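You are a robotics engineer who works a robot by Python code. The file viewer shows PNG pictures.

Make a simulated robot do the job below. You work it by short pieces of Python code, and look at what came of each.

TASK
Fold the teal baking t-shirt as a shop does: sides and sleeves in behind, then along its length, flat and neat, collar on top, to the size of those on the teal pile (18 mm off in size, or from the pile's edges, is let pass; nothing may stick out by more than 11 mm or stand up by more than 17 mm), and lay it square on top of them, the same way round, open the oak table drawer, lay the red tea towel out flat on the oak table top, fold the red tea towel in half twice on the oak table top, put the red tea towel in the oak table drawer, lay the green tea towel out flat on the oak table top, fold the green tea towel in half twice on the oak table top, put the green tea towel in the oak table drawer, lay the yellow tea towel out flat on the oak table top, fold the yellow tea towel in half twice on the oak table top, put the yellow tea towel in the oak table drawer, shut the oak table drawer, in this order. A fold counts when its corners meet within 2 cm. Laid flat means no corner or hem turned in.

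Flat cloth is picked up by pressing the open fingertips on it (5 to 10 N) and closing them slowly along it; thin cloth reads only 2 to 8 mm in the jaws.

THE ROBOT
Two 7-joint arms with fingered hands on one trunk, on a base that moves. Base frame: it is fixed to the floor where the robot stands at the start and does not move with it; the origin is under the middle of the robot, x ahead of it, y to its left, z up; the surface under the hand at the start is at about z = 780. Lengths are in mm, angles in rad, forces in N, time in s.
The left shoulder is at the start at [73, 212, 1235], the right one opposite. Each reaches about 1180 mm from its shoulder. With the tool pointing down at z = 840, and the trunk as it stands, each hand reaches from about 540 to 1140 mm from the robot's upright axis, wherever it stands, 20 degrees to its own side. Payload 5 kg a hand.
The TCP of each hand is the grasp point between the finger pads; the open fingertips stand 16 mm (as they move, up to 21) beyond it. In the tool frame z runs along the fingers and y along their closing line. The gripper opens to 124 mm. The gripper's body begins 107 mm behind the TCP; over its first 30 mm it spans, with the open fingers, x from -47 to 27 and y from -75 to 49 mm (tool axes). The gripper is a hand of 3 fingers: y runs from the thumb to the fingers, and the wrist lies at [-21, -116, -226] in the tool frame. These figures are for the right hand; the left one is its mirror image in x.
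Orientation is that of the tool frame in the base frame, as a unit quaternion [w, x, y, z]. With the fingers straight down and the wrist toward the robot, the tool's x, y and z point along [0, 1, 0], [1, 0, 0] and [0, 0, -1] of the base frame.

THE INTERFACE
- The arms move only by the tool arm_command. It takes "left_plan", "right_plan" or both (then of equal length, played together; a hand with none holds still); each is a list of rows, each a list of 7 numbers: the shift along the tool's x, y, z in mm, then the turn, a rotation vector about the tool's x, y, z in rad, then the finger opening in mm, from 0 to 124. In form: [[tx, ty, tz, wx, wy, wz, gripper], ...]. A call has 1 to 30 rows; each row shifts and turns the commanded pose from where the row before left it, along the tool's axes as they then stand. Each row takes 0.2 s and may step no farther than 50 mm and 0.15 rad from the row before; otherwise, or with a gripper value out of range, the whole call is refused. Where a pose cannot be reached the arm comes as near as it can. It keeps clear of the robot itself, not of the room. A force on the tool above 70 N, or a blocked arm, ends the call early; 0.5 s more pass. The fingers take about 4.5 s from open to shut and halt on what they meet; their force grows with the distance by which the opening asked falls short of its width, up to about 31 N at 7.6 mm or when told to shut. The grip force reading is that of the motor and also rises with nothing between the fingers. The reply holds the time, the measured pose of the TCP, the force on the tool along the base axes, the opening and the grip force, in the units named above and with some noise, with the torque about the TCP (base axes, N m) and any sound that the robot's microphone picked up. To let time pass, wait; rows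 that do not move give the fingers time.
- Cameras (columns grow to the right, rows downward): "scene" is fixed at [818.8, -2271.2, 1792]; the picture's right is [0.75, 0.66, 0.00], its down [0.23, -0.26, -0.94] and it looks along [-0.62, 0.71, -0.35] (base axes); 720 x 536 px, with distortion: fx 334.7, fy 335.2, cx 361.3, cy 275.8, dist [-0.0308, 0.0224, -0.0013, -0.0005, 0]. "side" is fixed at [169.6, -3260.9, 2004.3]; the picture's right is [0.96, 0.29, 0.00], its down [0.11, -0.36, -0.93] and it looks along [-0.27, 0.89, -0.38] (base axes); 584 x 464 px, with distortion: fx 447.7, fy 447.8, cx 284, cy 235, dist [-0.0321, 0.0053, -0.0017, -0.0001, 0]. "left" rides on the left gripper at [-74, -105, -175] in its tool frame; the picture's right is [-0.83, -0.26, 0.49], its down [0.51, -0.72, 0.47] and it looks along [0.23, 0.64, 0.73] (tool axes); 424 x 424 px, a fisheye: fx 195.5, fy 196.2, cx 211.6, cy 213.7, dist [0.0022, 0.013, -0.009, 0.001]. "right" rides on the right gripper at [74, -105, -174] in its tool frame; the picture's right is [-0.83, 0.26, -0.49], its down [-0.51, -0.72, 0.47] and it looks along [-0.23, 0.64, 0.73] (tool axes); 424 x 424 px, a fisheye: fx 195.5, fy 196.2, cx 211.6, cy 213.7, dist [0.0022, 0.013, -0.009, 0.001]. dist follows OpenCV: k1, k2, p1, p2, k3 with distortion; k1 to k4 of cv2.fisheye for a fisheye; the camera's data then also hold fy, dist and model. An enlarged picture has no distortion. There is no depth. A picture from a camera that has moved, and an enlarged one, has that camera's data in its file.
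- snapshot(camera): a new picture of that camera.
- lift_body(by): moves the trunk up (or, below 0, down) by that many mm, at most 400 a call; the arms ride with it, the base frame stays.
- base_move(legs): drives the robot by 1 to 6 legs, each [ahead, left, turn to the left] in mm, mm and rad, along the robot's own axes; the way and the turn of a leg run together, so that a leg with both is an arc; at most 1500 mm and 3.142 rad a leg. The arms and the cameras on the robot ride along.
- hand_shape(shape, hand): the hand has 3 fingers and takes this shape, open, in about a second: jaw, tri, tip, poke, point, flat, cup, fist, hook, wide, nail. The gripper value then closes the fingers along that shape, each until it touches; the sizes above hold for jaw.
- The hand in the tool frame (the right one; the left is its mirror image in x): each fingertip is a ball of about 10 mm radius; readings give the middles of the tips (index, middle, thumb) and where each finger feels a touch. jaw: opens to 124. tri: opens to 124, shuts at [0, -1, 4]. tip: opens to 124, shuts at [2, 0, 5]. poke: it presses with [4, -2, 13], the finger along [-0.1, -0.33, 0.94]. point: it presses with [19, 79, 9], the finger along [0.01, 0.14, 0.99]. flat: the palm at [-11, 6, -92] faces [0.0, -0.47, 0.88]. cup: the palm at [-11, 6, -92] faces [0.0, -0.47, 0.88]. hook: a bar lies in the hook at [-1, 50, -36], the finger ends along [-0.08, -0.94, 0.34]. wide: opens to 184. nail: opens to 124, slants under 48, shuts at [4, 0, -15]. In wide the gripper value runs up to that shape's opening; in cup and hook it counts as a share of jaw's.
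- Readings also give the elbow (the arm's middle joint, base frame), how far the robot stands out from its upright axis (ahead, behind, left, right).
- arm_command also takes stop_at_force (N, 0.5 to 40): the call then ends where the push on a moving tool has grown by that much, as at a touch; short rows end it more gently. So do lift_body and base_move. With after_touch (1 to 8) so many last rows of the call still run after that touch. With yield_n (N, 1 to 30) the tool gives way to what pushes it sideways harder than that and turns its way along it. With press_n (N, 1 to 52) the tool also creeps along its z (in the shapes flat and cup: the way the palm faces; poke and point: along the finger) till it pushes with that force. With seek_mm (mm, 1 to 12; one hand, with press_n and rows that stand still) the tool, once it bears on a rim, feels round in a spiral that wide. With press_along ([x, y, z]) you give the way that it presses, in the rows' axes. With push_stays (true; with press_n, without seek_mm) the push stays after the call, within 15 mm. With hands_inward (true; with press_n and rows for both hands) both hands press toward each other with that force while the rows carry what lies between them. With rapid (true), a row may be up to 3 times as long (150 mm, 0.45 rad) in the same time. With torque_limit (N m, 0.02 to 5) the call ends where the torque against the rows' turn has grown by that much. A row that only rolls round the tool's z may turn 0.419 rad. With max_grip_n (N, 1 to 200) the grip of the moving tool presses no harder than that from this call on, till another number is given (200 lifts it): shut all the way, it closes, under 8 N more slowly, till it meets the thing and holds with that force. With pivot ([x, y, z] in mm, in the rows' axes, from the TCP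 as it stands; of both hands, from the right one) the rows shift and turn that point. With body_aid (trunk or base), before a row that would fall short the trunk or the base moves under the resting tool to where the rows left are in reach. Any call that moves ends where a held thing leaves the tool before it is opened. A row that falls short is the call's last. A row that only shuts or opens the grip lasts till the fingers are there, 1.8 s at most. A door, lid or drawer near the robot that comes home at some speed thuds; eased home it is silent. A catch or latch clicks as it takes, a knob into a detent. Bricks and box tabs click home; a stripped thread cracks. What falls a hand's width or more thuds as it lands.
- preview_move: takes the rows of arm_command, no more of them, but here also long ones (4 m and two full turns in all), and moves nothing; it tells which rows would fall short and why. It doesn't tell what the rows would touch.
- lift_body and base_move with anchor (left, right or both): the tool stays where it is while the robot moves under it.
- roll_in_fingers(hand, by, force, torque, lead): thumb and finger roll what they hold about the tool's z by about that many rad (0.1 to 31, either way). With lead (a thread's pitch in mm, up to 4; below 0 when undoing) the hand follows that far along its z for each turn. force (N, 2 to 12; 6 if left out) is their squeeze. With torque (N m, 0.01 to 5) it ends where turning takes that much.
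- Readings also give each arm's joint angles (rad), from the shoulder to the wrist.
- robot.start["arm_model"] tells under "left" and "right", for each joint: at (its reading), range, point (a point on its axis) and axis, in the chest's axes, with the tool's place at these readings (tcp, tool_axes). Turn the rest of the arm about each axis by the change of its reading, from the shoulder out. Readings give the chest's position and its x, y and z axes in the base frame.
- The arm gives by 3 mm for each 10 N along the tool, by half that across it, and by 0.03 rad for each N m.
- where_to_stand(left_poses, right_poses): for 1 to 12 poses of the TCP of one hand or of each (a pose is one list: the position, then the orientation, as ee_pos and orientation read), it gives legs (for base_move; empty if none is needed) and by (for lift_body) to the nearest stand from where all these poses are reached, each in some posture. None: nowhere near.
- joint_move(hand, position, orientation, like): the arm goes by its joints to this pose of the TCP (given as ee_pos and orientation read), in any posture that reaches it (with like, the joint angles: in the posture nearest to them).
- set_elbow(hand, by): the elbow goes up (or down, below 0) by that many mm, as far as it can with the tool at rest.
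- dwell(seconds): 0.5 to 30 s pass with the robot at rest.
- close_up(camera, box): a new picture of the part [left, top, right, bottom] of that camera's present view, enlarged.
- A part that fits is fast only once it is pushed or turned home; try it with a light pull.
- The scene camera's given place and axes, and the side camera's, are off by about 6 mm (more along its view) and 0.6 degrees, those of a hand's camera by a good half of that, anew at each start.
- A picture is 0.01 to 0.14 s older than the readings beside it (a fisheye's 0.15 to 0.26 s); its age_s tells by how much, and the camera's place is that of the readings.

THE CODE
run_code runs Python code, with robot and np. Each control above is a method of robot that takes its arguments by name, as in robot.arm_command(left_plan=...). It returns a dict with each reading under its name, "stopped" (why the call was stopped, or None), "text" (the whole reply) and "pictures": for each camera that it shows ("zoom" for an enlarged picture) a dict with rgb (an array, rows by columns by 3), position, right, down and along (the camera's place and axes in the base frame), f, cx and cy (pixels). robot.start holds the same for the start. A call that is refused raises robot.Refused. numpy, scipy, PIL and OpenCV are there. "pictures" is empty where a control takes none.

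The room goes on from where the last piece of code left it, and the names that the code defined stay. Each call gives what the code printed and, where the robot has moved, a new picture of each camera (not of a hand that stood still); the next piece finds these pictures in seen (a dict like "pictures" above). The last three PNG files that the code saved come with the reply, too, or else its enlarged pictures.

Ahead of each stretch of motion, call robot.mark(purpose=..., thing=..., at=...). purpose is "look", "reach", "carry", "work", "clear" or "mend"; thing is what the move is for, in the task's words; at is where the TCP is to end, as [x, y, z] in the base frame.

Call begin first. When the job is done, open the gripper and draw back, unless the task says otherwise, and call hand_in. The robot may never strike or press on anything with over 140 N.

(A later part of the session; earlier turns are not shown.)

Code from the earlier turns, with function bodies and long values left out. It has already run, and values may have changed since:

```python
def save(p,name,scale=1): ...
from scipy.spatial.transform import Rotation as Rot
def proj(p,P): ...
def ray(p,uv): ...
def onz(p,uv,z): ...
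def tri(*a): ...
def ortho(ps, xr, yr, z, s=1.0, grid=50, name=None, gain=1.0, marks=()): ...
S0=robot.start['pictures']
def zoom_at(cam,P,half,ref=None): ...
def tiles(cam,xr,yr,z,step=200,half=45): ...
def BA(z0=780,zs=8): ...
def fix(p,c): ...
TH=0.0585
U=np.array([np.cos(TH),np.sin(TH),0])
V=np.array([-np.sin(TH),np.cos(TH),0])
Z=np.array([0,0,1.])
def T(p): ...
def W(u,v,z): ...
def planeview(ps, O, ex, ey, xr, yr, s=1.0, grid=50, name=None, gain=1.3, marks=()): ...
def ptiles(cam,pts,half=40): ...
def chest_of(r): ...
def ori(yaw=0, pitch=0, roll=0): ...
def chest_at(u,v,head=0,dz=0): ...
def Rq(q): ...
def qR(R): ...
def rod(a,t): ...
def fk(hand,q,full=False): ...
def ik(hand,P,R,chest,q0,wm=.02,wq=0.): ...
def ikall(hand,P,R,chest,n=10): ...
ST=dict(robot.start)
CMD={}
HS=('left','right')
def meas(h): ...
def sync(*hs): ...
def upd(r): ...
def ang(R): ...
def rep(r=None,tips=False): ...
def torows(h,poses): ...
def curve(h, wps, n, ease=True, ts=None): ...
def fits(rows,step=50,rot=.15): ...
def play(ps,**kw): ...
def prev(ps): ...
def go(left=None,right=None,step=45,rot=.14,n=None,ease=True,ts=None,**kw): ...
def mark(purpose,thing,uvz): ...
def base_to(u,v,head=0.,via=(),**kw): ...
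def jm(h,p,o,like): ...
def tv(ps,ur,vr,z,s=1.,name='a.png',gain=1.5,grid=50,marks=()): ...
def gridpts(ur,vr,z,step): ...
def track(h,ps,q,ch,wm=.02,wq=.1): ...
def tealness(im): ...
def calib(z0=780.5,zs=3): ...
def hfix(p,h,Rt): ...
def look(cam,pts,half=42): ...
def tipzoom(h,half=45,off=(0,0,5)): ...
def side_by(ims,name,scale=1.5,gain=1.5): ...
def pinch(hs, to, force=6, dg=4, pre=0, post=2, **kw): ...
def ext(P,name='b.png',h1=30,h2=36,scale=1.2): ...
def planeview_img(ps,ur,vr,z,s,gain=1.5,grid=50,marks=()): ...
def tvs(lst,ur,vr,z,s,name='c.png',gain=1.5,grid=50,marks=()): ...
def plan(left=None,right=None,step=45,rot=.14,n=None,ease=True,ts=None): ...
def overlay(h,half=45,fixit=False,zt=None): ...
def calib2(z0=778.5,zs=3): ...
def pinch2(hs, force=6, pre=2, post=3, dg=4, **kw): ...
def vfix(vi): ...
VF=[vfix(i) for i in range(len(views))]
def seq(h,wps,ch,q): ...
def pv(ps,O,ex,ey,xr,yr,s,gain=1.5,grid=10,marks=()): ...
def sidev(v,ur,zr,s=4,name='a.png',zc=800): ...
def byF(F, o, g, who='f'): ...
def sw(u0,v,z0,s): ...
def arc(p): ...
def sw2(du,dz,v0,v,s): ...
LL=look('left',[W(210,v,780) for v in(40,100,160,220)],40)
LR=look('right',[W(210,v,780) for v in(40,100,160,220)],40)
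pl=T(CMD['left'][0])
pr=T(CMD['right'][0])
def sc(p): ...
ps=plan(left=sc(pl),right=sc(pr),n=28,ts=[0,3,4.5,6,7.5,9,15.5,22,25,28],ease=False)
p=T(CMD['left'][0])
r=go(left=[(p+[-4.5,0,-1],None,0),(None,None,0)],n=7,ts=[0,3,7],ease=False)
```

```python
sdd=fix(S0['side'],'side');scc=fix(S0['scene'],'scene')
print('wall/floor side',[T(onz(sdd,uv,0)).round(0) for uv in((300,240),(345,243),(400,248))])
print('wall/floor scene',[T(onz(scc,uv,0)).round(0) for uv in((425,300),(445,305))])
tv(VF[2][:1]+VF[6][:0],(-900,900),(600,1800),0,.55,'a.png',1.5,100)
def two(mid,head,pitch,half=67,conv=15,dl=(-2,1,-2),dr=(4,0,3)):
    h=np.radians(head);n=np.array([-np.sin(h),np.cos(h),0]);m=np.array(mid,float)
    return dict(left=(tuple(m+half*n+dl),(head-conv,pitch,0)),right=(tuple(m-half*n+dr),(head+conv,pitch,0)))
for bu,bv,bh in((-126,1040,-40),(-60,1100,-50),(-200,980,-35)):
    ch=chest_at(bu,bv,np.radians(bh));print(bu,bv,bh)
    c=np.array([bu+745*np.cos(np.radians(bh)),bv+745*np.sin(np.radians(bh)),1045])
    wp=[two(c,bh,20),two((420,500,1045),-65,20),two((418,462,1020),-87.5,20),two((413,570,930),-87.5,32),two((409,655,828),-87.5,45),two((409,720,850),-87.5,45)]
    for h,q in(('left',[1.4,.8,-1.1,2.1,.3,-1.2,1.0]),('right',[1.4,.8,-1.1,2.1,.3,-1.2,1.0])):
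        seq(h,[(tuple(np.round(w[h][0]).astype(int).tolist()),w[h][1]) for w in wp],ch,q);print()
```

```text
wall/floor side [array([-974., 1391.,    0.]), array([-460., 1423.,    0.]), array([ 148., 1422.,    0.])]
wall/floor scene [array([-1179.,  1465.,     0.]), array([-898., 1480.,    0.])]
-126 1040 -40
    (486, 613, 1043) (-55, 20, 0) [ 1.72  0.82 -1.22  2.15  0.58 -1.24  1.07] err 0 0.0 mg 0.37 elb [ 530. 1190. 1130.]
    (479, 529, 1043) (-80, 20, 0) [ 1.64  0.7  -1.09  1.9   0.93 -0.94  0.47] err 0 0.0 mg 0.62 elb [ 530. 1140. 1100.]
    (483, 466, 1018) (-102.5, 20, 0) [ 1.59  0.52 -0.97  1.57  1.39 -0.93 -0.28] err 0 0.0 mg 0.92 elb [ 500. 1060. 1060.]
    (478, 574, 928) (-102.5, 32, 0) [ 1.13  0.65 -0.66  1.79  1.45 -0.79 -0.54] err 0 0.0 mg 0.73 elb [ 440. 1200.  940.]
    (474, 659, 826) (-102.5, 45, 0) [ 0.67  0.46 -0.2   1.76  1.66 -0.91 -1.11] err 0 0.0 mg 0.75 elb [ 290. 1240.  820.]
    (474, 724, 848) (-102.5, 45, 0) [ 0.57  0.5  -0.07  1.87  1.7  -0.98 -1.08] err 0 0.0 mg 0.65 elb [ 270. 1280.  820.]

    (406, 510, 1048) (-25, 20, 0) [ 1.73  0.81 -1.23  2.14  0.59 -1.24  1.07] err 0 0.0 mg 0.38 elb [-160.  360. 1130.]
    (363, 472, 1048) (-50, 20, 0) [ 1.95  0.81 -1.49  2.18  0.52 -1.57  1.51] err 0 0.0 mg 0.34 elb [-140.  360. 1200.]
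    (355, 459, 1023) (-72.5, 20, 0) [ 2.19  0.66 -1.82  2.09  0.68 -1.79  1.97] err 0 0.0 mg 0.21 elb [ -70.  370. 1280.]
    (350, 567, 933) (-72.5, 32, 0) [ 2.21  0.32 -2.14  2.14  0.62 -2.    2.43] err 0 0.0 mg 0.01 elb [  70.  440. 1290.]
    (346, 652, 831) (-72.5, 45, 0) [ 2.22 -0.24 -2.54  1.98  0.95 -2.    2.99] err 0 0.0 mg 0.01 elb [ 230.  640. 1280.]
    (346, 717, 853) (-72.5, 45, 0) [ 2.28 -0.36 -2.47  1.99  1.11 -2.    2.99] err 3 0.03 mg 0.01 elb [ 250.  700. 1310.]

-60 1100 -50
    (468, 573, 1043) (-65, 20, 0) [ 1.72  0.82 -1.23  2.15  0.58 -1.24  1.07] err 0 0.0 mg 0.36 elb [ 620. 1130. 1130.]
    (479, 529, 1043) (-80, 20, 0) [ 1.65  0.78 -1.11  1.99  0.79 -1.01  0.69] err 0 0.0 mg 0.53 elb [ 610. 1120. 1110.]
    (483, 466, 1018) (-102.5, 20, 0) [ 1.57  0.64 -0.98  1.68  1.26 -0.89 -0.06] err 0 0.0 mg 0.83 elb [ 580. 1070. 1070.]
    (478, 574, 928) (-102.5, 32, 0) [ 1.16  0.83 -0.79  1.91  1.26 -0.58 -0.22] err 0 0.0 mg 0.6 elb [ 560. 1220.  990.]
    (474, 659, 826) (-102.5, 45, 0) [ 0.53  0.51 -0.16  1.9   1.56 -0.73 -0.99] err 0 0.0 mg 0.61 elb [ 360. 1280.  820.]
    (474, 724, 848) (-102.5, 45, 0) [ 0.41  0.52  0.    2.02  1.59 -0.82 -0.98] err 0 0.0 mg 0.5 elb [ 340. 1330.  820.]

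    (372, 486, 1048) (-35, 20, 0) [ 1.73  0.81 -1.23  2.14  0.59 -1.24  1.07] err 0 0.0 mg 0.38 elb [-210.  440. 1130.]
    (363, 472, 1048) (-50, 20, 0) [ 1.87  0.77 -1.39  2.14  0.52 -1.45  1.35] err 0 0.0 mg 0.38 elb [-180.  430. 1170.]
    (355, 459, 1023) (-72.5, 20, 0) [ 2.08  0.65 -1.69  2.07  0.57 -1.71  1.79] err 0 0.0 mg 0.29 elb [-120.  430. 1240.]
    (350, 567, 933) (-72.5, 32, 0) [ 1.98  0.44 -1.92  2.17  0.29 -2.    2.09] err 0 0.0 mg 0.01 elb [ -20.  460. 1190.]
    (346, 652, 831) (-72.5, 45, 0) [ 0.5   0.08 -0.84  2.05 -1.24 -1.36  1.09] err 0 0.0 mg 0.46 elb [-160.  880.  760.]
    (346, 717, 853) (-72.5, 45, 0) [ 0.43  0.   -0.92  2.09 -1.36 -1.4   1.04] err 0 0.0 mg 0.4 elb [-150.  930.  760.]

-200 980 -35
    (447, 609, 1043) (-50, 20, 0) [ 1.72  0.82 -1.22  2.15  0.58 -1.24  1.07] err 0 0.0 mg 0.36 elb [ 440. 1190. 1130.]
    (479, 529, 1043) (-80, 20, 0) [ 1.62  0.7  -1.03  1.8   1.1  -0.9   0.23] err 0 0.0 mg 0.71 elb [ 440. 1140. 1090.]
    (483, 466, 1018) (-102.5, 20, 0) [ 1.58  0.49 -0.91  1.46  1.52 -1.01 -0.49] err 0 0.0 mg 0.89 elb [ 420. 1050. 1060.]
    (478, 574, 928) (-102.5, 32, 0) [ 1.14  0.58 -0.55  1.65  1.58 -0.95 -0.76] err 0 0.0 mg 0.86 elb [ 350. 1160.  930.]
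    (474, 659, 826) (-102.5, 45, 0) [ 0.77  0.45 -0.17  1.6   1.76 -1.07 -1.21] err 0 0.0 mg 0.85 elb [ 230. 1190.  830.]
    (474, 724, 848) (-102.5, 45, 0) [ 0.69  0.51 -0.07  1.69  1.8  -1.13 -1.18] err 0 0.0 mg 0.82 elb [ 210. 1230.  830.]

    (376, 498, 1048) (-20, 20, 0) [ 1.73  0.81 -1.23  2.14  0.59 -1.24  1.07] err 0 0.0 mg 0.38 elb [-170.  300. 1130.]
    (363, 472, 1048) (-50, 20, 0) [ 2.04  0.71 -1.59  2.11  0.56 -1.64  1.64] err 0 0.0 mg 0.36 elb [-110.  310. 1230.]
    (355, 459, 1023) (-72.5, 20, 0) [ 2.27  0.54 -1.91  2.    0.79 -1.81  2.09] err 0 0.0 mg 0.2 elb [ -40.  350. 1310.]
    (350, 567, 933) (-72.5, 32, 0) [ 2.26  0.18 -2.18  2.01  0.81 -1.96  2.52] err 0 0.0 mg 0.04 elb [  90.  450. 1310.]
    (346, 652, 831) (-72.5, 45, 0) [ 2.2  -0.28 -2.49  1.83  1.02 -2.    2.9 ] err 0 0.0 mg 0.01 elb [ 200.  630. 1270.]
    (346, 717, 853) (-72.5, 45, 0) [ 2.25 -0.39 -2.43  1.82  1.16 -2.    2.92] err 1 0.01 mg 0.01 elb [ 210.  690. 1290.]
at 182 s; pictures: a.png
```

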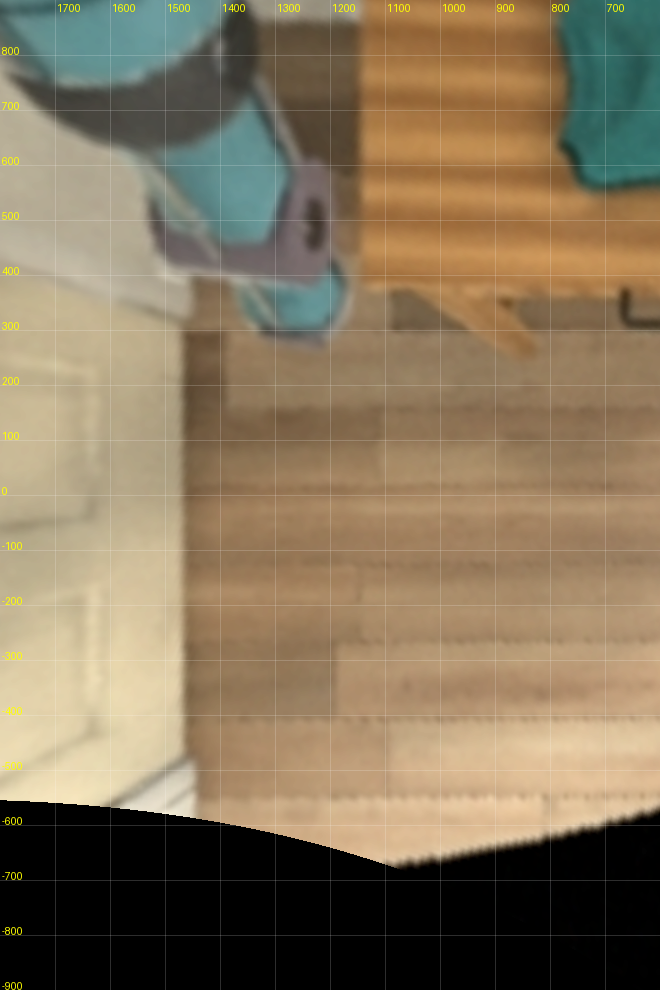

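```python
def baseT(x,y,a): R=Rot.from_rotvec([0,0,a]).as_matrix();return np.array([x,y,0.]),R
def as_now(P,R,stand):
    t0,R0=baseT(*ST['robot x, y, heading']);w=W(stand[0],stand[1],0);t1,R1=baseT(w[0],w[1],TH+np.radians(stand[2]))
    return t0+R0@R1.T@(P-t1),R0@R1.T@R
def prev_at(pre,post,stand,hs=HS,g=0):
    a={}
    for h in hs:
        ps=[(W(*w[h][0]),ori(*w[h][1]),g) for w in pre]+[as_now(W(*w[h][0]),ori(*w[h][1]),stand)+(g,) for w in post]
        a[h+'_plan']=torows(h,ps)
    t=robot.preview_move(**a)['text'];return ' / '.join(l for l in t.split('\n') if 'fingertips' not in l)
lift=[two((222,140,830),0,75),two((280,140,925),0,50),two((345,140,990),0,32),two((365,140,1045),0,22)]
for stand in((-126,1040,-40),(-60,1100,-50),(20,1110,-58),(-40,1130,-55),(-100,1120,-50),(60,1140,-65)):
  for pe in(45,32):
    post=[two((420,490,1045),-70,20),two((418,462,1018),-87.5,20),two((415,515,975),-87.5,24),two((413,570,930),-87.5,28),two((411,620,880),-87.5,(28+pe)/2),two((409,655,828),-87.5,pe),two((409,720,850),-87.5,pe)]
    print(stand,pe,prev_at(lift,post,stand))
```

```text
(-126, 1040, -40) 45 every row is in reach
(-126, 1040, -40) 32 every row is in reach
(-60, 1100, -50) 45 every row is in reach
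(-60, 1100, -50) 32 every row is in reach
(20, 1110, -58) 45 every row is in reach
(20, 1110, -58) 32 every row is in reach
(-40, 1130, -55) 45 every row is in reach
(-40, 1130, -55) 32 every row is in reach
(-100, 1120, -50) 45 every row is in reach
(-100, 1120, -50) 32 every row is in reach
(60, 1140, -65) 45 every row is in reach
(60, 1140, -65) 32 every row is in reach
at 182 s; pictures: scene, side
```

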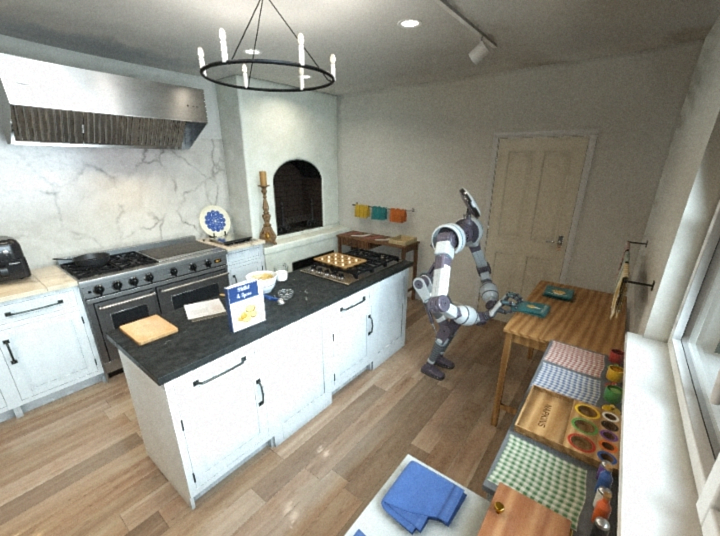

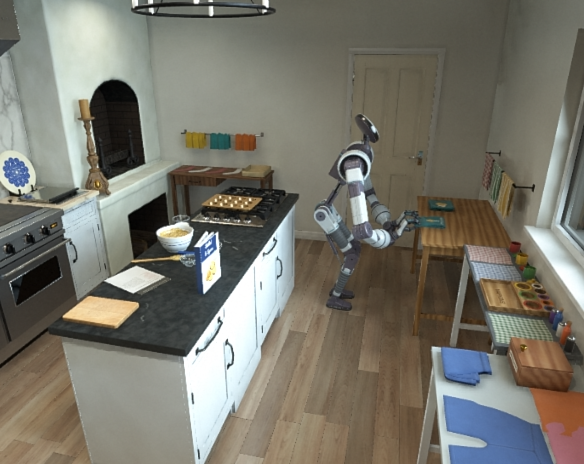

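```python
def two2(mid,head,pitch,up,bh,half=68,conv=15,g=0):
    # up: angle of the cloth above the level (deg); bh: base heading, for the arms' own offsets
    h=np.radians(head);f=np.array([np.cos(h),np.sin(h),0]);n=np.array([-np.sin(h),np.cos(h),0]);m=np.array(mid,float)
    Rb=Rot.from_euler('z',bh,degrees=True);c=2*(-f*np.cos(np.radians(up))+Z*np.sin(np.radians(up)))
    return dict(left=(tuple(m+half*n+Rb.apply([-2,1,-2])+c),(head-conv,pitch,0),g),right=(tuple(m-half*n+Rb.apply([4,0,3])-c),(head+conv,pitch,0),g))
def go2(wps,**kw): return go(left=[w['left'] for w in wps],right=[w['right'] for w in wps],**kw)
def plan2(wps,**kw): return plan(left=[w['left'] for w in wps],right=[w['right'] for w in wps],**kw)
sync()
mark('carry','teal baking t-shirt',(483,466,1040))
ps=plan2([two2((212,140,805),0,84,10,0),two2((228,140,850),0,70,25,0),two2((280,140,925),0,50,50,0),two2((345,140,990),0,32,80,0),two2((365,140,1050),0,22,90,0)],n=18,ts=[0,1.2,2.6,4.8,7,8.6])
r=play(ps);rep(r)
ext((360,140,930),'a.png',h1=45,h2=40)
if not r['stopped']:
    r=base_to(-60,1100,np.radians(-50));rep(r)
if not r['stopped']:
    r=go2([two2((417,500,1048),-69,20,90,-50),two2((418,464,1040),-87.5,20,90,-50)],n=9);rep(r,True)
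ext((420,520,900),'b.png',h1=45,h2=40)
side_by([zoom_at('left',W(418,480,850),70),zoom_at('right',W(418,480,850),70)],'c.png',1.8,1.8)
```

```text
left [ 364.   208.2 1049.6] [-14.8  22.    0. ] open 4.8 gf 15.7 F [-0.  -0.6 -0.6] q [ 1.44  0.75 -0.91  2.22  0.5  -1.37  0.92] dcmd [ 1.  -0.8 -0.4]
right [ 370.    70.8 1050.6] [14.8 21.9 -0.1] open 3.8 gf 15.4 F [ 0.2  0.3 -0.2] q [ 1.56  0.79 -1.04  2.2   0.52 -1.32  0.99] dcmd [ 1.  -1.2 -0.4]
t: 186.2 | left joints allow a turn about the tool's z of: [4.014, -0.873] | right joints allow a turn about the tool's z of: [0.873, -4.014] | trunk travel left (down, up): [-430.0, 134.0] | robot x, y, heading: [-360.4, 118.7, 0.055] | stands out: [780.0, 260.0, 610.0, 620.0] | chest position: [-309.4, 122.5, 1244.4]
left [ 458.9  643.2 1049. ] [-61.3  22.    0. ] open 4.6 gf 16.3 F [-0.9 -0.6 -0.2] q [ 1.44  0.75 -0.92  2.22  0.49 -1.37  0.92] dcmd [0. 0. 0.]
right [ 364.   543.6 1050. ] [-31.7  21.8  -0.1] open 3.8 gf 15.8 F [ 0.5  0.2 -0.2] q [ 1.56  0.79 -1.04  2.2   0.52 -1.32  0.99] dcmd [0. 0. 0.]
t: 196.1 | trunk travel left (down, up): [-430.0, 134.0] | robot x, y, heading: [-153.0, 1113.2, -0.753] | stands out: [780.0, 260.0, 610.0, 620.0] | chest position: [-111.6, 1073.7, 1244.4] | cut short: leg 1
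left [ 485.8  469.9 1040.4] [-1.024e+02  2.040e+01 -1.000e-01] open 4.6 gf 15.9 F [-0.6 -0.1  0.1] q [ 1.63  0.53 -0.97  1.54  1.32 -0.92 -0.16] dcmd [0.4 0.8 0.4]
    tips [[-8.9, 7.5, 5.1], [16.6, 8.3, 3.8], [-2.0, -15.8, 3.1]] [[475.2, 463.2, 1038.2], [500.0, 457.4, 1039.7], [486.8, 483.7, 1032.0]]
right [ 353.   458.5 1041. ] [-72.8  20.    0.1] open 3.8 gf 15.9 F [ 0.5 -0.4 -0.3] q [ 1.6   0.61 -1.08  2.02  0.26 -1.88  1.35] dcmd [ 0.4  0.6 -0. ]
    tips [[8.0, 9.9, 3.6], [-16.2, 10.1, 4.5], [-1.6, -14.7, 3.2]] [[363.8, 450.9, 1041.0], [340.8, 443.2, 1040.2], [347.7, 470.2, 1033.0]]
t: 198.3 | left joints allow a turn about the tool's z of: [2.793, -1.396] | right joints allow a turn about the tool's z of: [0.175, -4.538] | trunk travel left (down, up): [-430.0, 134.0] | robot x, y, heading: [-153.0, 1113.3, -0.753] | stands out: [920.0, 260.0, 520.0, 550.0] | chest position: [-111.7, 1074.3, 1244.7]
at 199 s; pictures: scene, right, left, side, a.png, b.png, c.png
```

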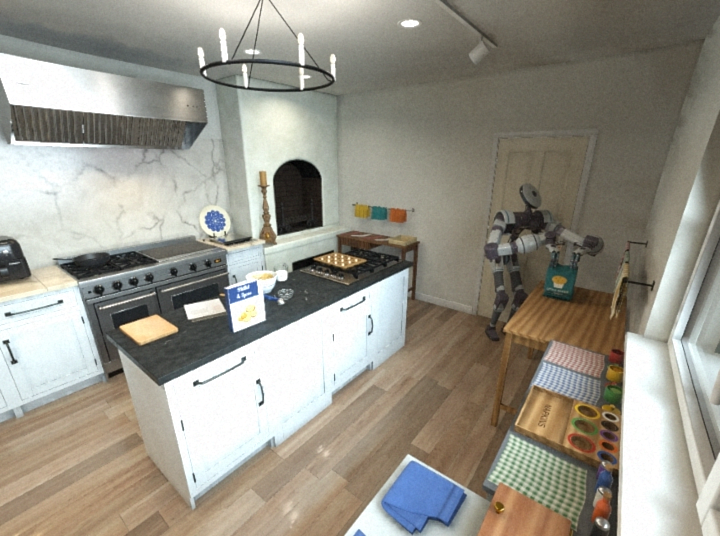

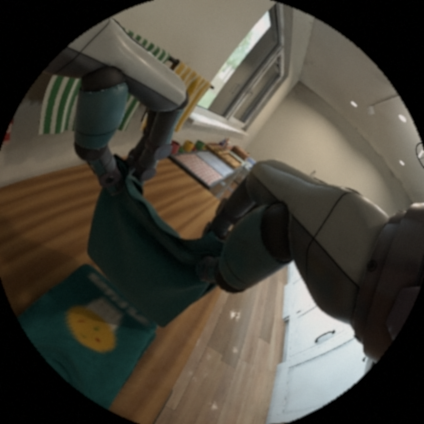

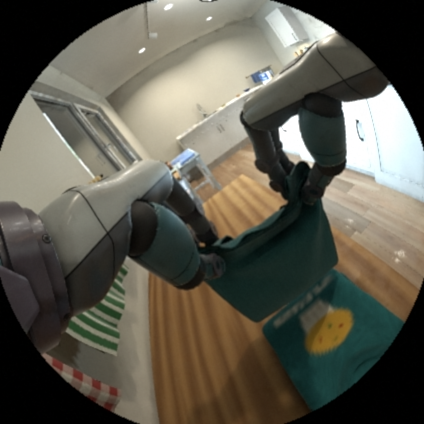

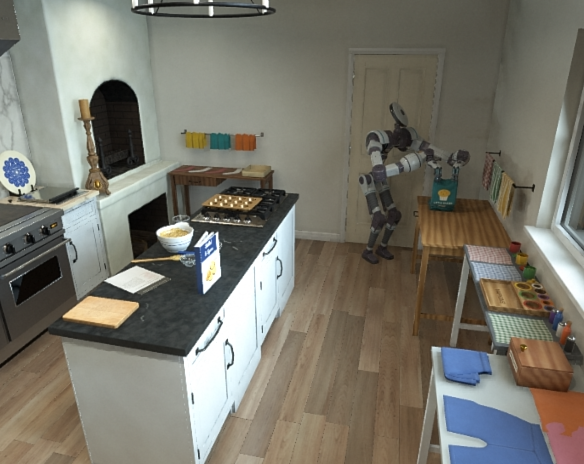

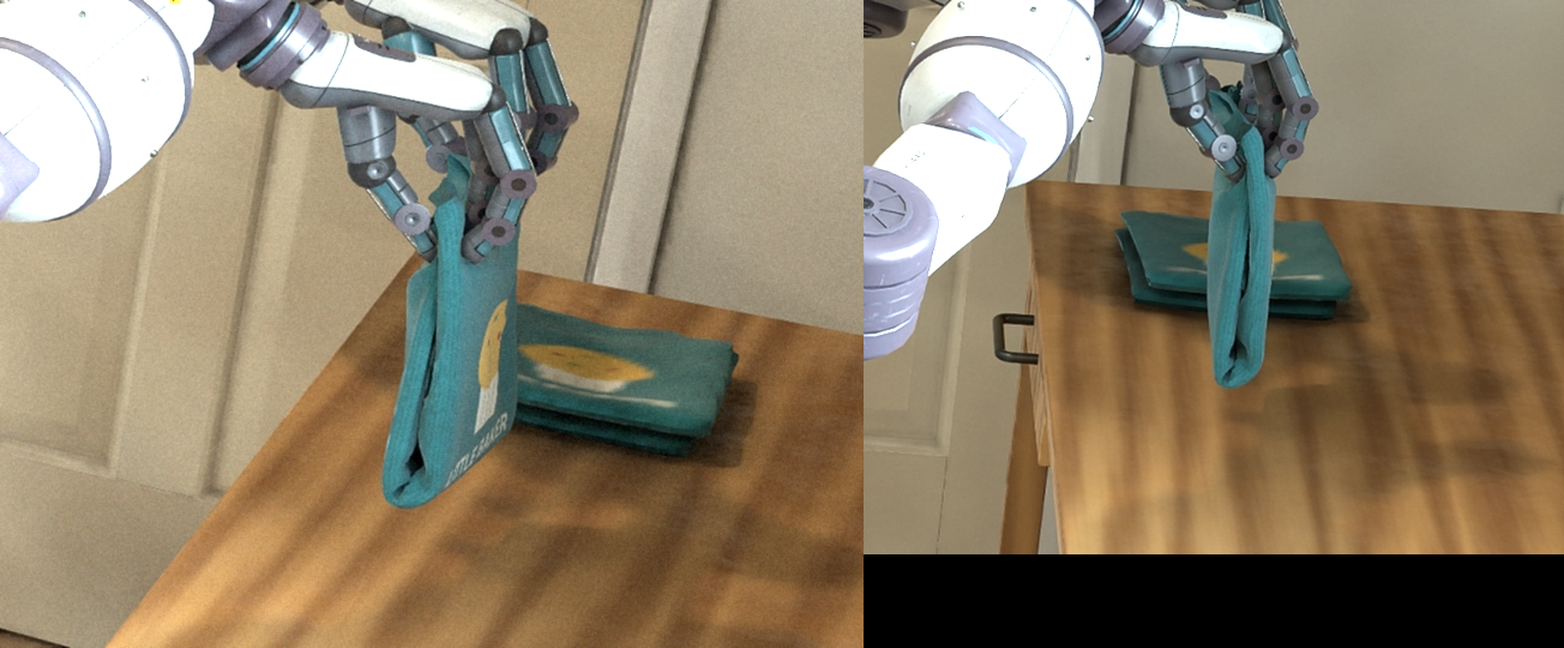

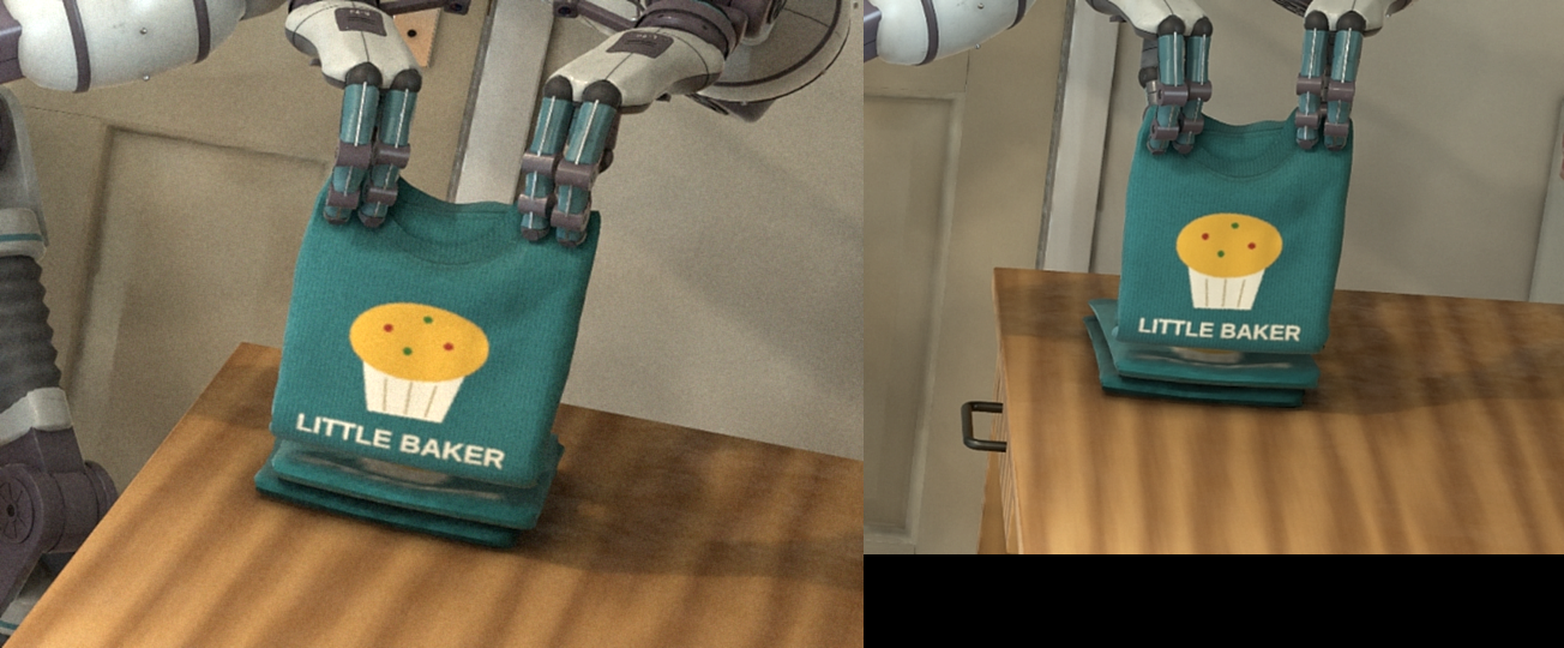

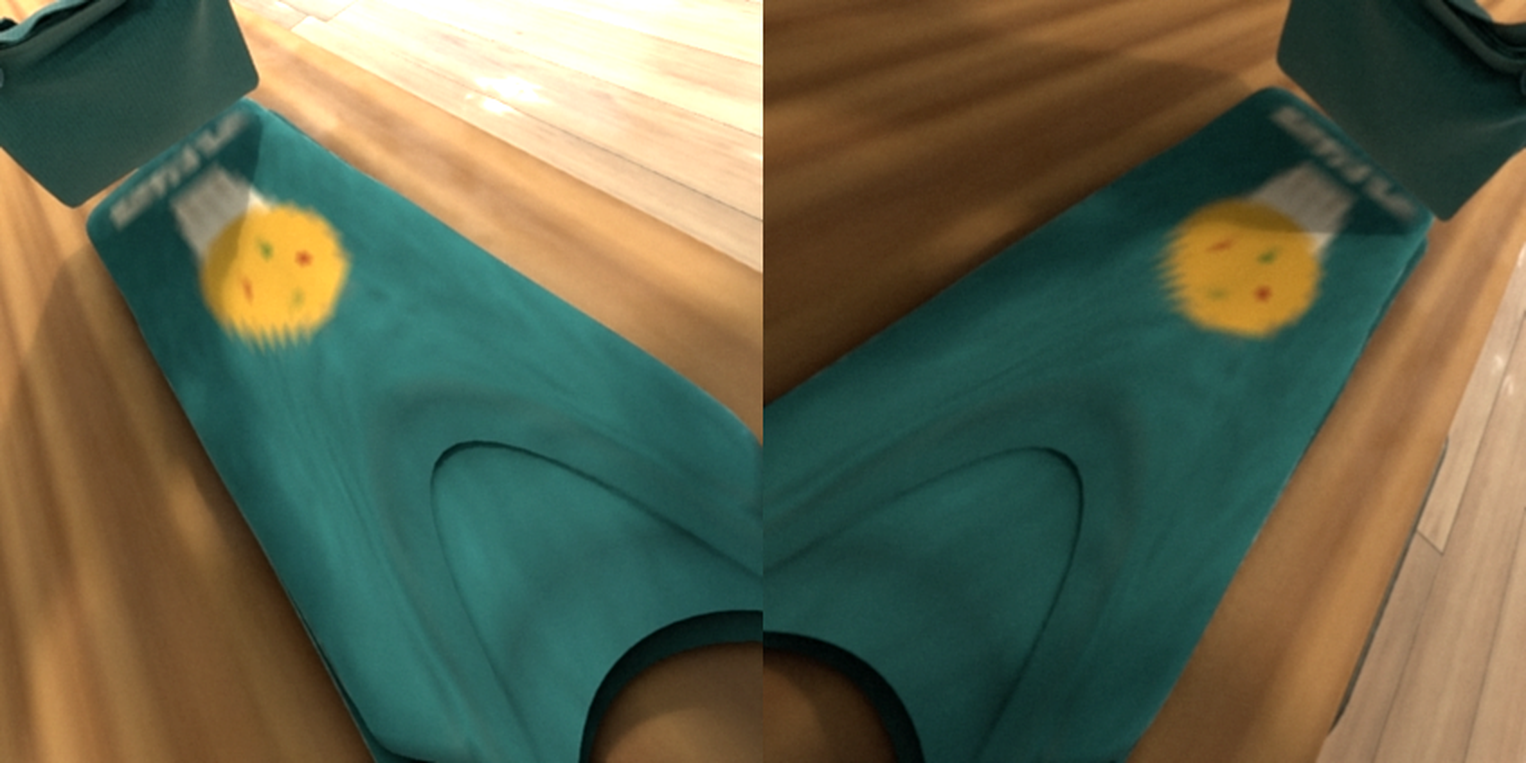

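```python
import inspect
bh=-46.5
wA=[two2((416,463,1018),-87.5,20,90,bh),two2((414,515,975),-87.5,24,70,bh),two2((412.5,570,930),-87.5,28,50,bh)]
wB=[two2((411,620,880),-87.5,36,35,bh),two2((409.5,655,830),-87.5,45,15,bh)]
prev(plan2(wA+wB))
a=zoom_at('scene',W(420,520,900),55); b=zoom_at('side',W(420,520,900),45)
side_by([a['rgb'],b['rgb']],'a.png',1,1.2)
```

```text
9 rows: every row is in reach
left fingertips at the last pose, as now bent (base frame): [[426.0, 681.0, 831.0], [451.0, 678.0, 832.0], [436.0, 697.0, 816.0]]
right fingertips at the last pose, as now bent (base frame): [[317.0, 660.0, 837.0], [294.0, 651.0, 836.0], [302.0, 674.0, 821.0]]
at 199 s; pictures: scene, side, a.png
```

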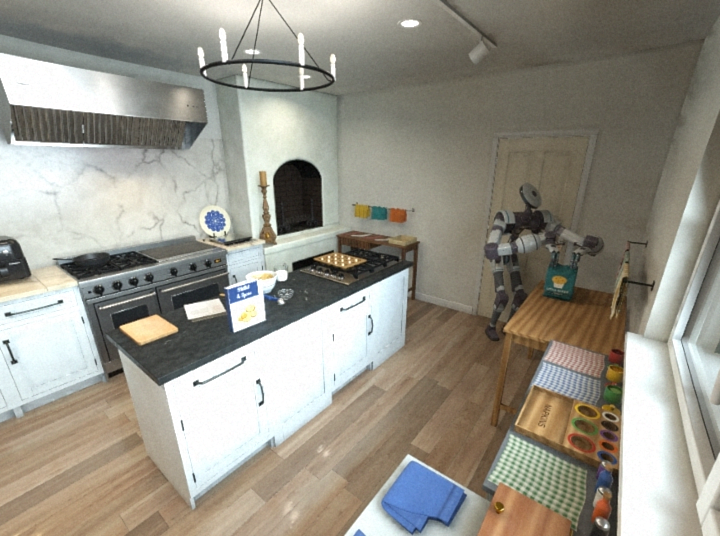

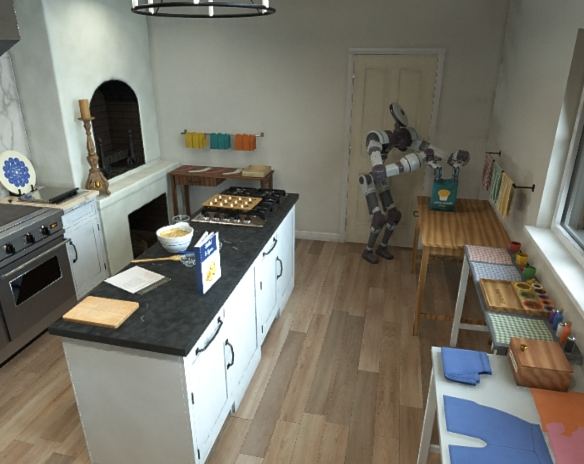

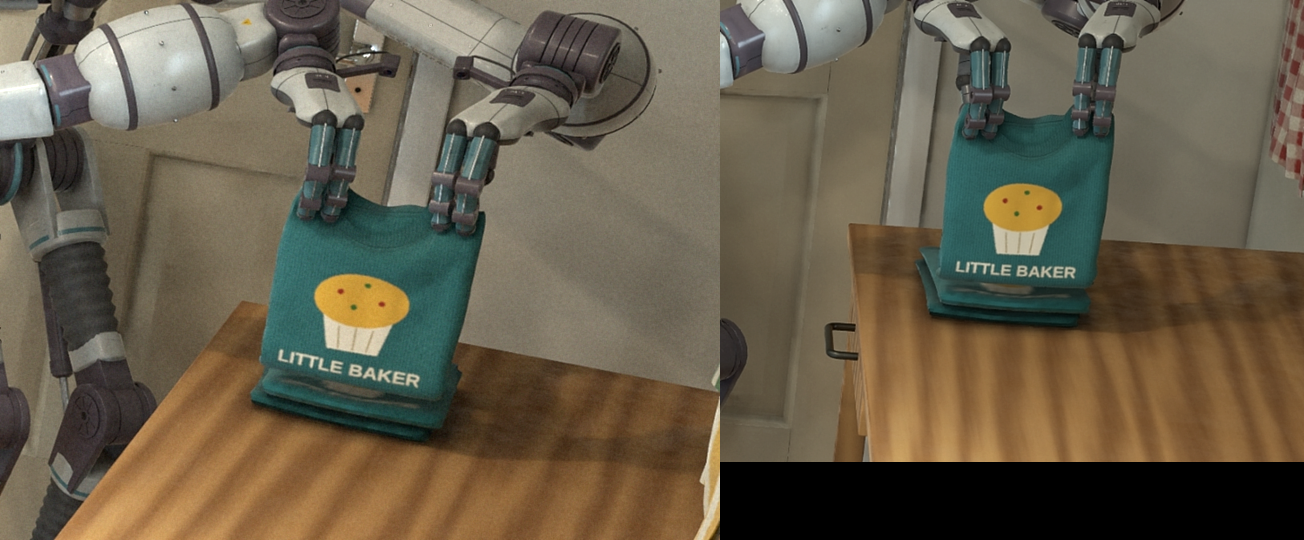

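```python
mark('carry','teal baking t-shirt',(409,655,830))
r=go2(wA,n=12);rep(r)
a=zoom_at('scene',W(420,520,880),45); b=zoom_at('side',W(420,520,880),38)
side_by([a['rgb'],b['rgb']],'a.png',1,1.3)
```

```text
left [479.1 576.5 930.2] [-1.026e+02  2.800e+01  1.000e-01] open 4.5 gf 16.4 F [-0.6 -0.3 -0.3] q [ 1.33  0.76 -0.93  1.79  1.34 -0.64 -0.26] dcmd [-0.6  0.1  0.7]
right [347.2 563.9 931.9] [-72.3  27.9   0. ] open 3.8 gf 16.3 F [ 0.5 -0.2  0. ] q [ 1.45  0.53 -1.31  2.13 -0.08 -1.98  1.52] dcmd [-0.2  1.   0.4]
t: 201.7 | left joints allow a turn about the tool's z of: [2.967, -1.396] | right joints allow a turn about the tool's z of: [0.0, -5.236] | trunk travel left (down, up): [-430.0, 134.0] | robot x, y, heading: [-153.0, 1113.3, -0.753] | stands out: [830.0, 260.0, 610.0, 510.0] | chest position: [-112.1, 1074.2, 1245.0]
at 202 s; pictures: scene, right, left, side, a.png
```

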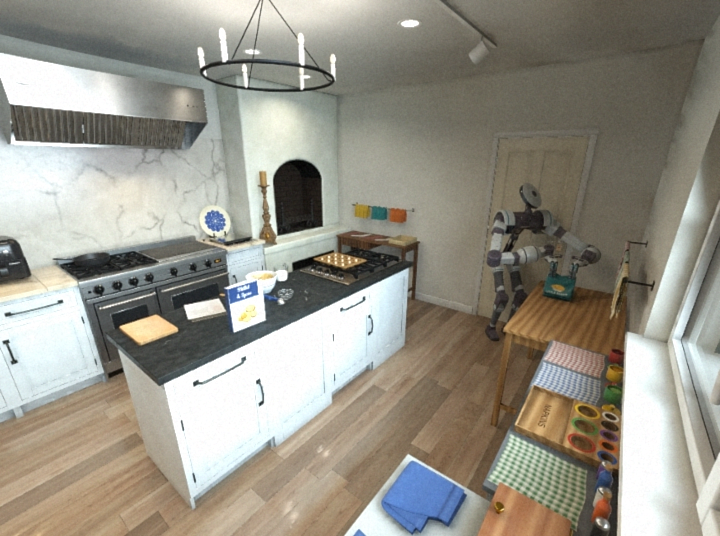

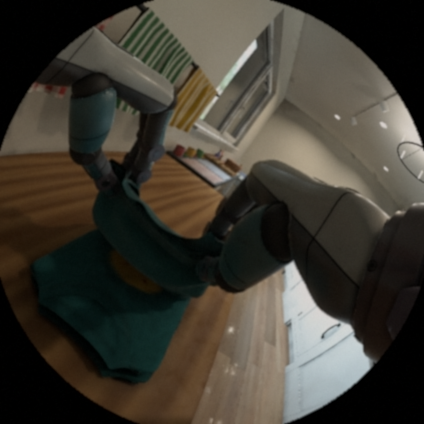

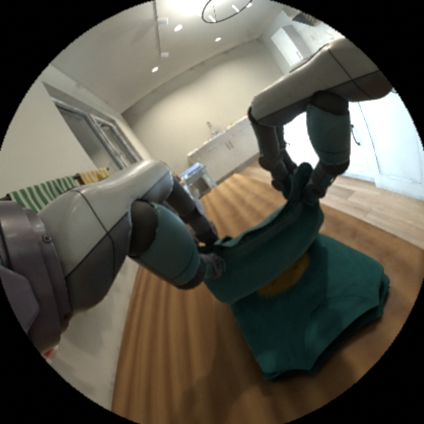

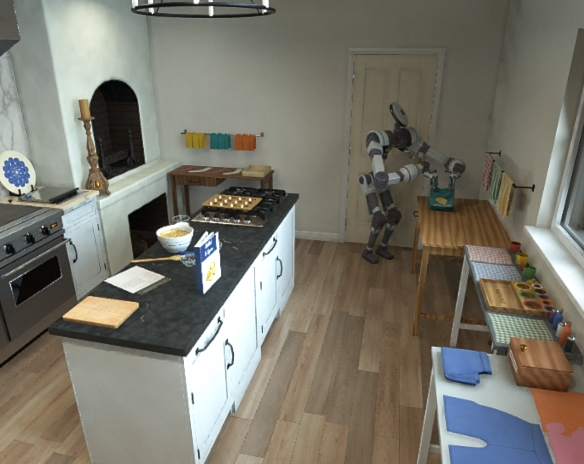

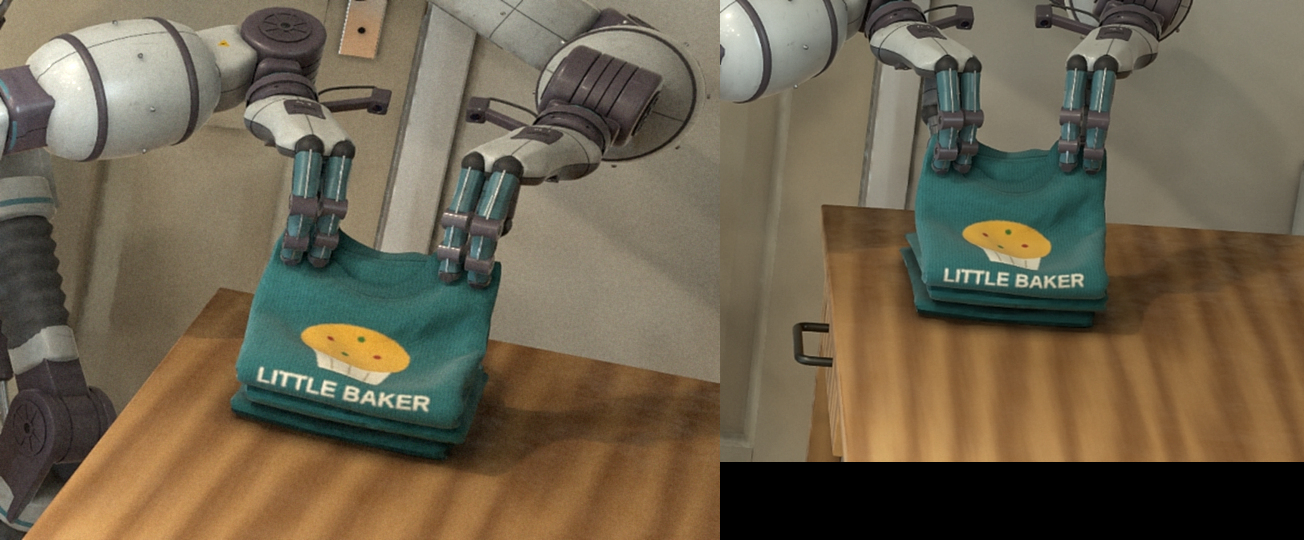

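```python
wB=[two2((411,620,882),-87.5,36,35,bh),two2((409.5,652,835),-87.5,45,15,bh)]
ps=plan2(wB,n=8);prev(ps)
r=play(ps);rep(r,True)
a=zoom_at('scene',W(420,520,850),36); b=zoom_at('side',W(420,560,850),32)
side_by([a['rgb'],b['rgb']],'a.png',1,1.3)
PL=look('left',[W(440,640,825)],70);PR=look('right',[W(400,640,825)],70)
side_by([PR[1],PL[1]],'b.png',1.5,1.8)
```

```text
8 rows: every row is in reach
left fingertips at the last pose, as now bent (base frame): [[427.0, 677.0, 837.0], [452.0, 676.0, 837.0], [436.0, 695.0, 821.0]]
right fingertips at the last pose, as now bent (base frame): [[317.0, 657.0, 842.0], [295.0, 648.0, 842.0], [302.0, 671.0, 826.0]]
left [476.3 660.1 834.3] [-102.7   44.9    0. ] open 4.5 gf 15.7 F [-0.8  0.1  2.2] q [ 0.85  0.79 -0.65  1.8   1.96 -0.41 -1.13] dcmd [-0.4  1.   0.8]
    tips [[-7.3, 8.6, 4.4], [16.2, 8.4, 1.9], [-1.4, -14.1, 3.2]] [[467.2, 652.7, 837.3], [490.5, 649.4, 838.9], [476.6, 667.9, 822.1]]
right [343.8 646.2 840.9] [-72.4  45.    0.1] open 3.4 gf 16.2 F [-0.8 -0.4  7.5] q [ 1.12  0.39 -1.38  2.04 -0.78 -1.94  1.45] dcmd [-0.6  2.   3.4]
    tips [[7.9, 10.6, 4.6], [-16.2, 11.7, 6.2], [-0.3, -11.9, 2.0]] [[354.6, 638.4, 845.1], [332.2, 629.2, 844.8], [341.4, 652.8, 831.1]]
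t: 204.0 | left_touch: [-, -, [-7.0, -18.1, 16.3]] | right_touch: [-, -, [2.8, -16.2, 15.8]] | left joints allow a turn about the tool's z of: [2.967, -0.175] | right joints allow a turn about the tool's z of: [1.745, -5.76] | trunk travel left (down, up): [-430.0, 134.0] | robot x, y, heading: [-153.1, 1113.3, -0.753] | stands out: [760.0, 260.0, 630.0, 440.0] | chest position: [-112.6, 1074.6, 1244.2]
at 204 s; pictures: scene, right, left, side, a.png, b.png
```

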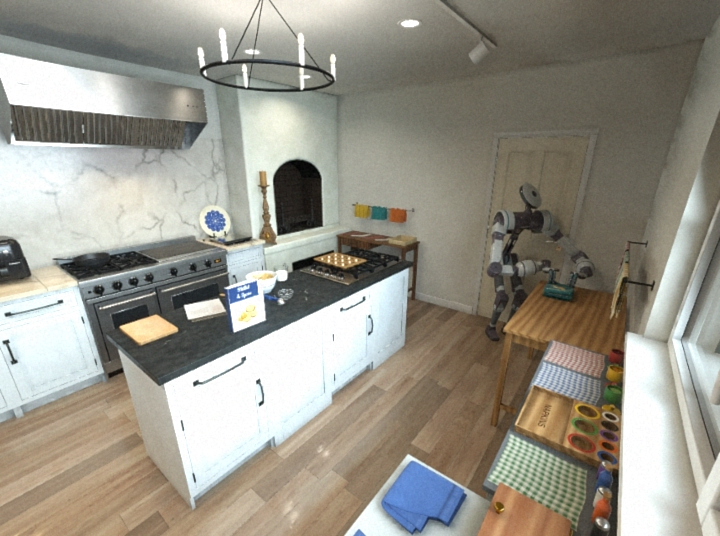

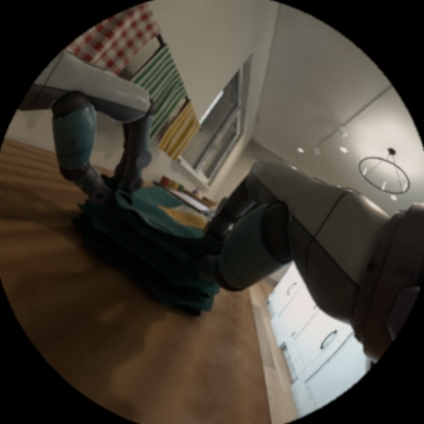

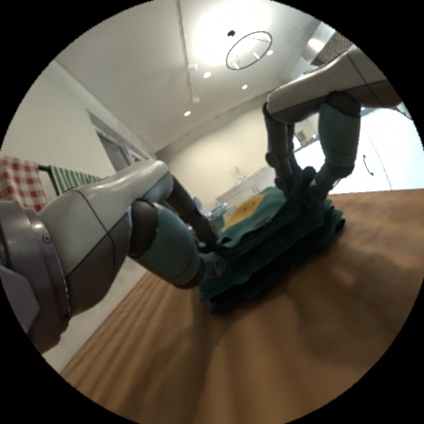

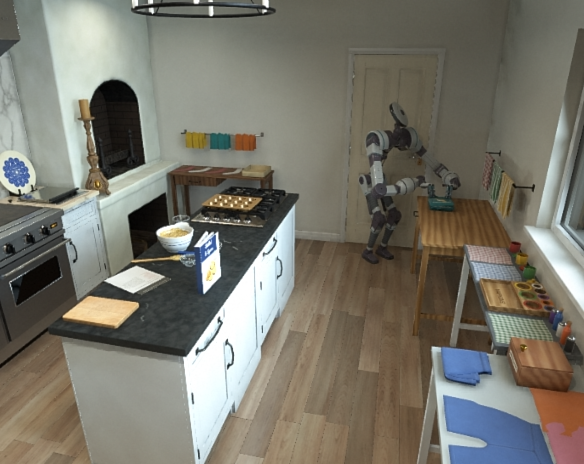

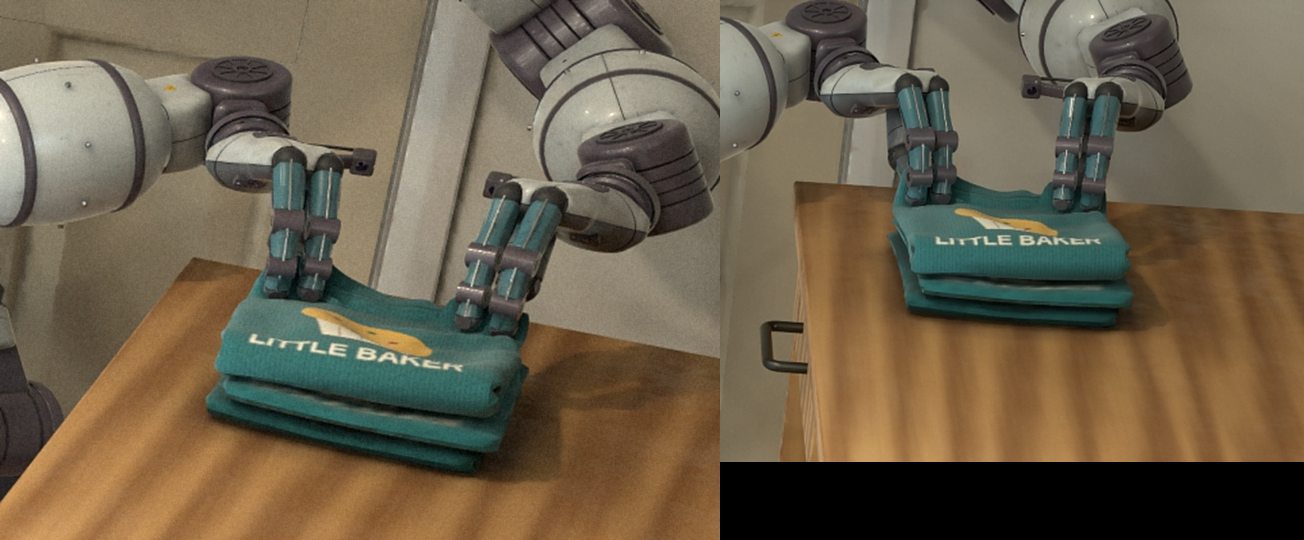

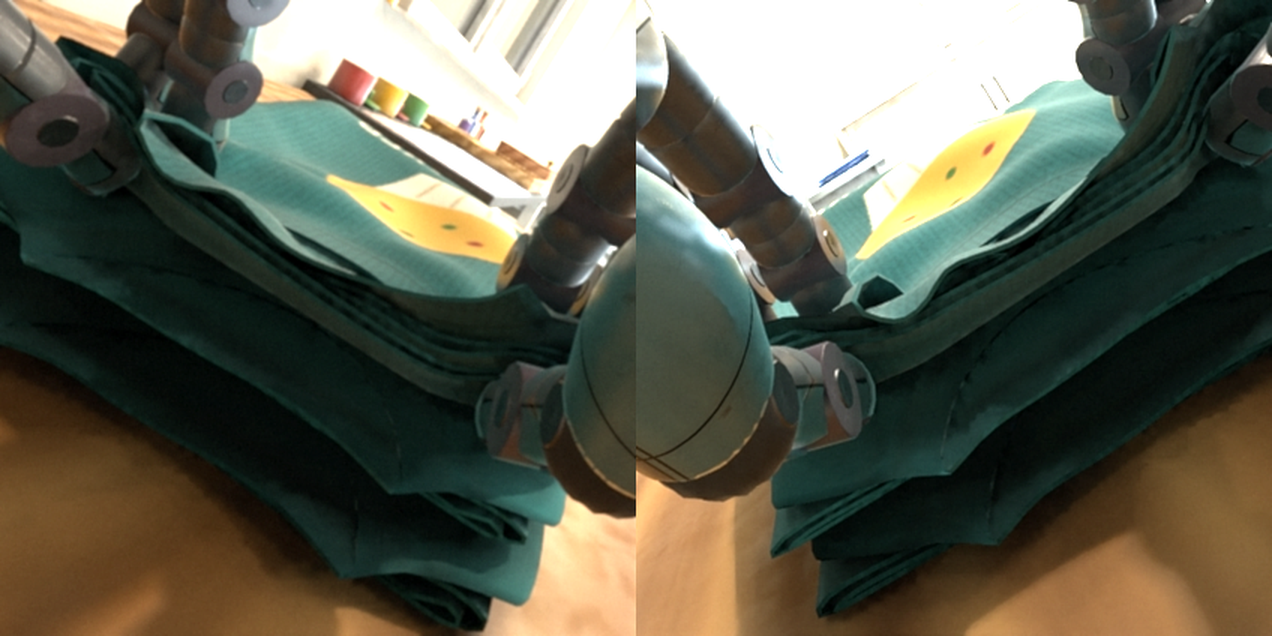

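```python
sidev(450,(290,560),(770,880),s=4,name='a.png',zc=815)
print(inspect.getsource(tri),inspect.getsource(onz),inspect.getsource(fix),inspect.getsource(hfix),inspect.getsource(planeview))
```

```text
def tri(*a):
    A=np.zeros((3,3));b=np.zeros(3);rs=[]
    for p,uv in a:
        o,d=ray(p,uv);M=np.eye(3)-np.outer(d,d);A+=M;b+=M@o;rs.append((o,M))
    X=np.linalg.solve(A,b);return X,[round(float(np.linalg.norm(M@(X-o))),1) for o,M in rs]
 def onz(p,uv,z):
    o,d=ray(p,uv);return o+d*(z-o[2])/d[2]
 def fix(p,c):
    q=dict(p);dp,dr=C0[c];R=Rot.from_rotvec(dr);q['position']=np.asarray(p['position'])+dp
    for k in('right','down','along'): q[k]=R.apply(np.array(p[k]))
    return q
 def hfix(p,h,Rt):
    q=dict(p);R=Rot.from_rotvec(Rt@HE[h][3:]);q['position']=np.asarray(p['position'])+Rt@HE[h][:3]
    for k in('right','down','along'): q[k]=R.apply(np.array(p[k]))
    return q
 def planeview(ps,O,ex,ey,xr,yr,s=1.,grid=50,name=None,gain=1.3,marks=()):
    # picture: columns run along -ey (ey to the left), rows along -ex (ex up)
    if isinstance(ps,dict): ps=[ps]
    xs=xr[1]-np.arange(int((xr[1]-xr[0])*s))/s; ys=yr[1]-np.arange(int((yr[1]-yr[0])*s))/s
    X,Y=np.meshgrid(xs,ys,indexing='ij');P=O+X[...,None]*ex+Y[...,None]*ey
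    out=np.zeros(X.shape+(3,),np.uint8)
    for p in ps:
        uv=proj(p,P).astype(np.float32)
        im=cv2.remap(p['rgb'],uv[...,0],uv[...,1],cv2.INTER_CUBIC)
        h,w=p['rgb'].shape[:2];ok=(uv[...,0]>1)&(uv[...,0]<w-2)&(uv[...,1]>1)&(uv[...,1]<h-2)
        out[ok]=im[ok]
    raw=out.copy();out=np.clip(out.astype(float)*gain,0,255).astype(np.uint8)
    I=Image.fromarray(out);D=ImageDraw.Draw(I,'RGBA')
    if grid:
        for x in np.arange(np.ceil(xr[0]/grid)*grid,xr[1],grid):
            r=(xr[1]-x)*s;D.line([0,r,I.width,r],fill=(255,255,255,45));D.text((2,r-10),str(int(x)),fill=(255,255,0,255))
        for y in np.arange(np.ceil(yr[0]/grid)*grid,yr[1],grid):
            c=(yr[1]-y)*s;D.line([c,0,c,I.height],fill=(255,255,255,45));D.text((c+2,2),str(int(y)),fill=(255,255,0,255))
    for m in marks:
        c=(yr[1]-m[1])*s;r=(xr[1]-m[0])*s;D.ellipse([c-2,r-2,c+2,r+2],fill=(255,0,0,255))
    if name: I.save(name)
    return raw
at 204 s; pictures: a.png
```

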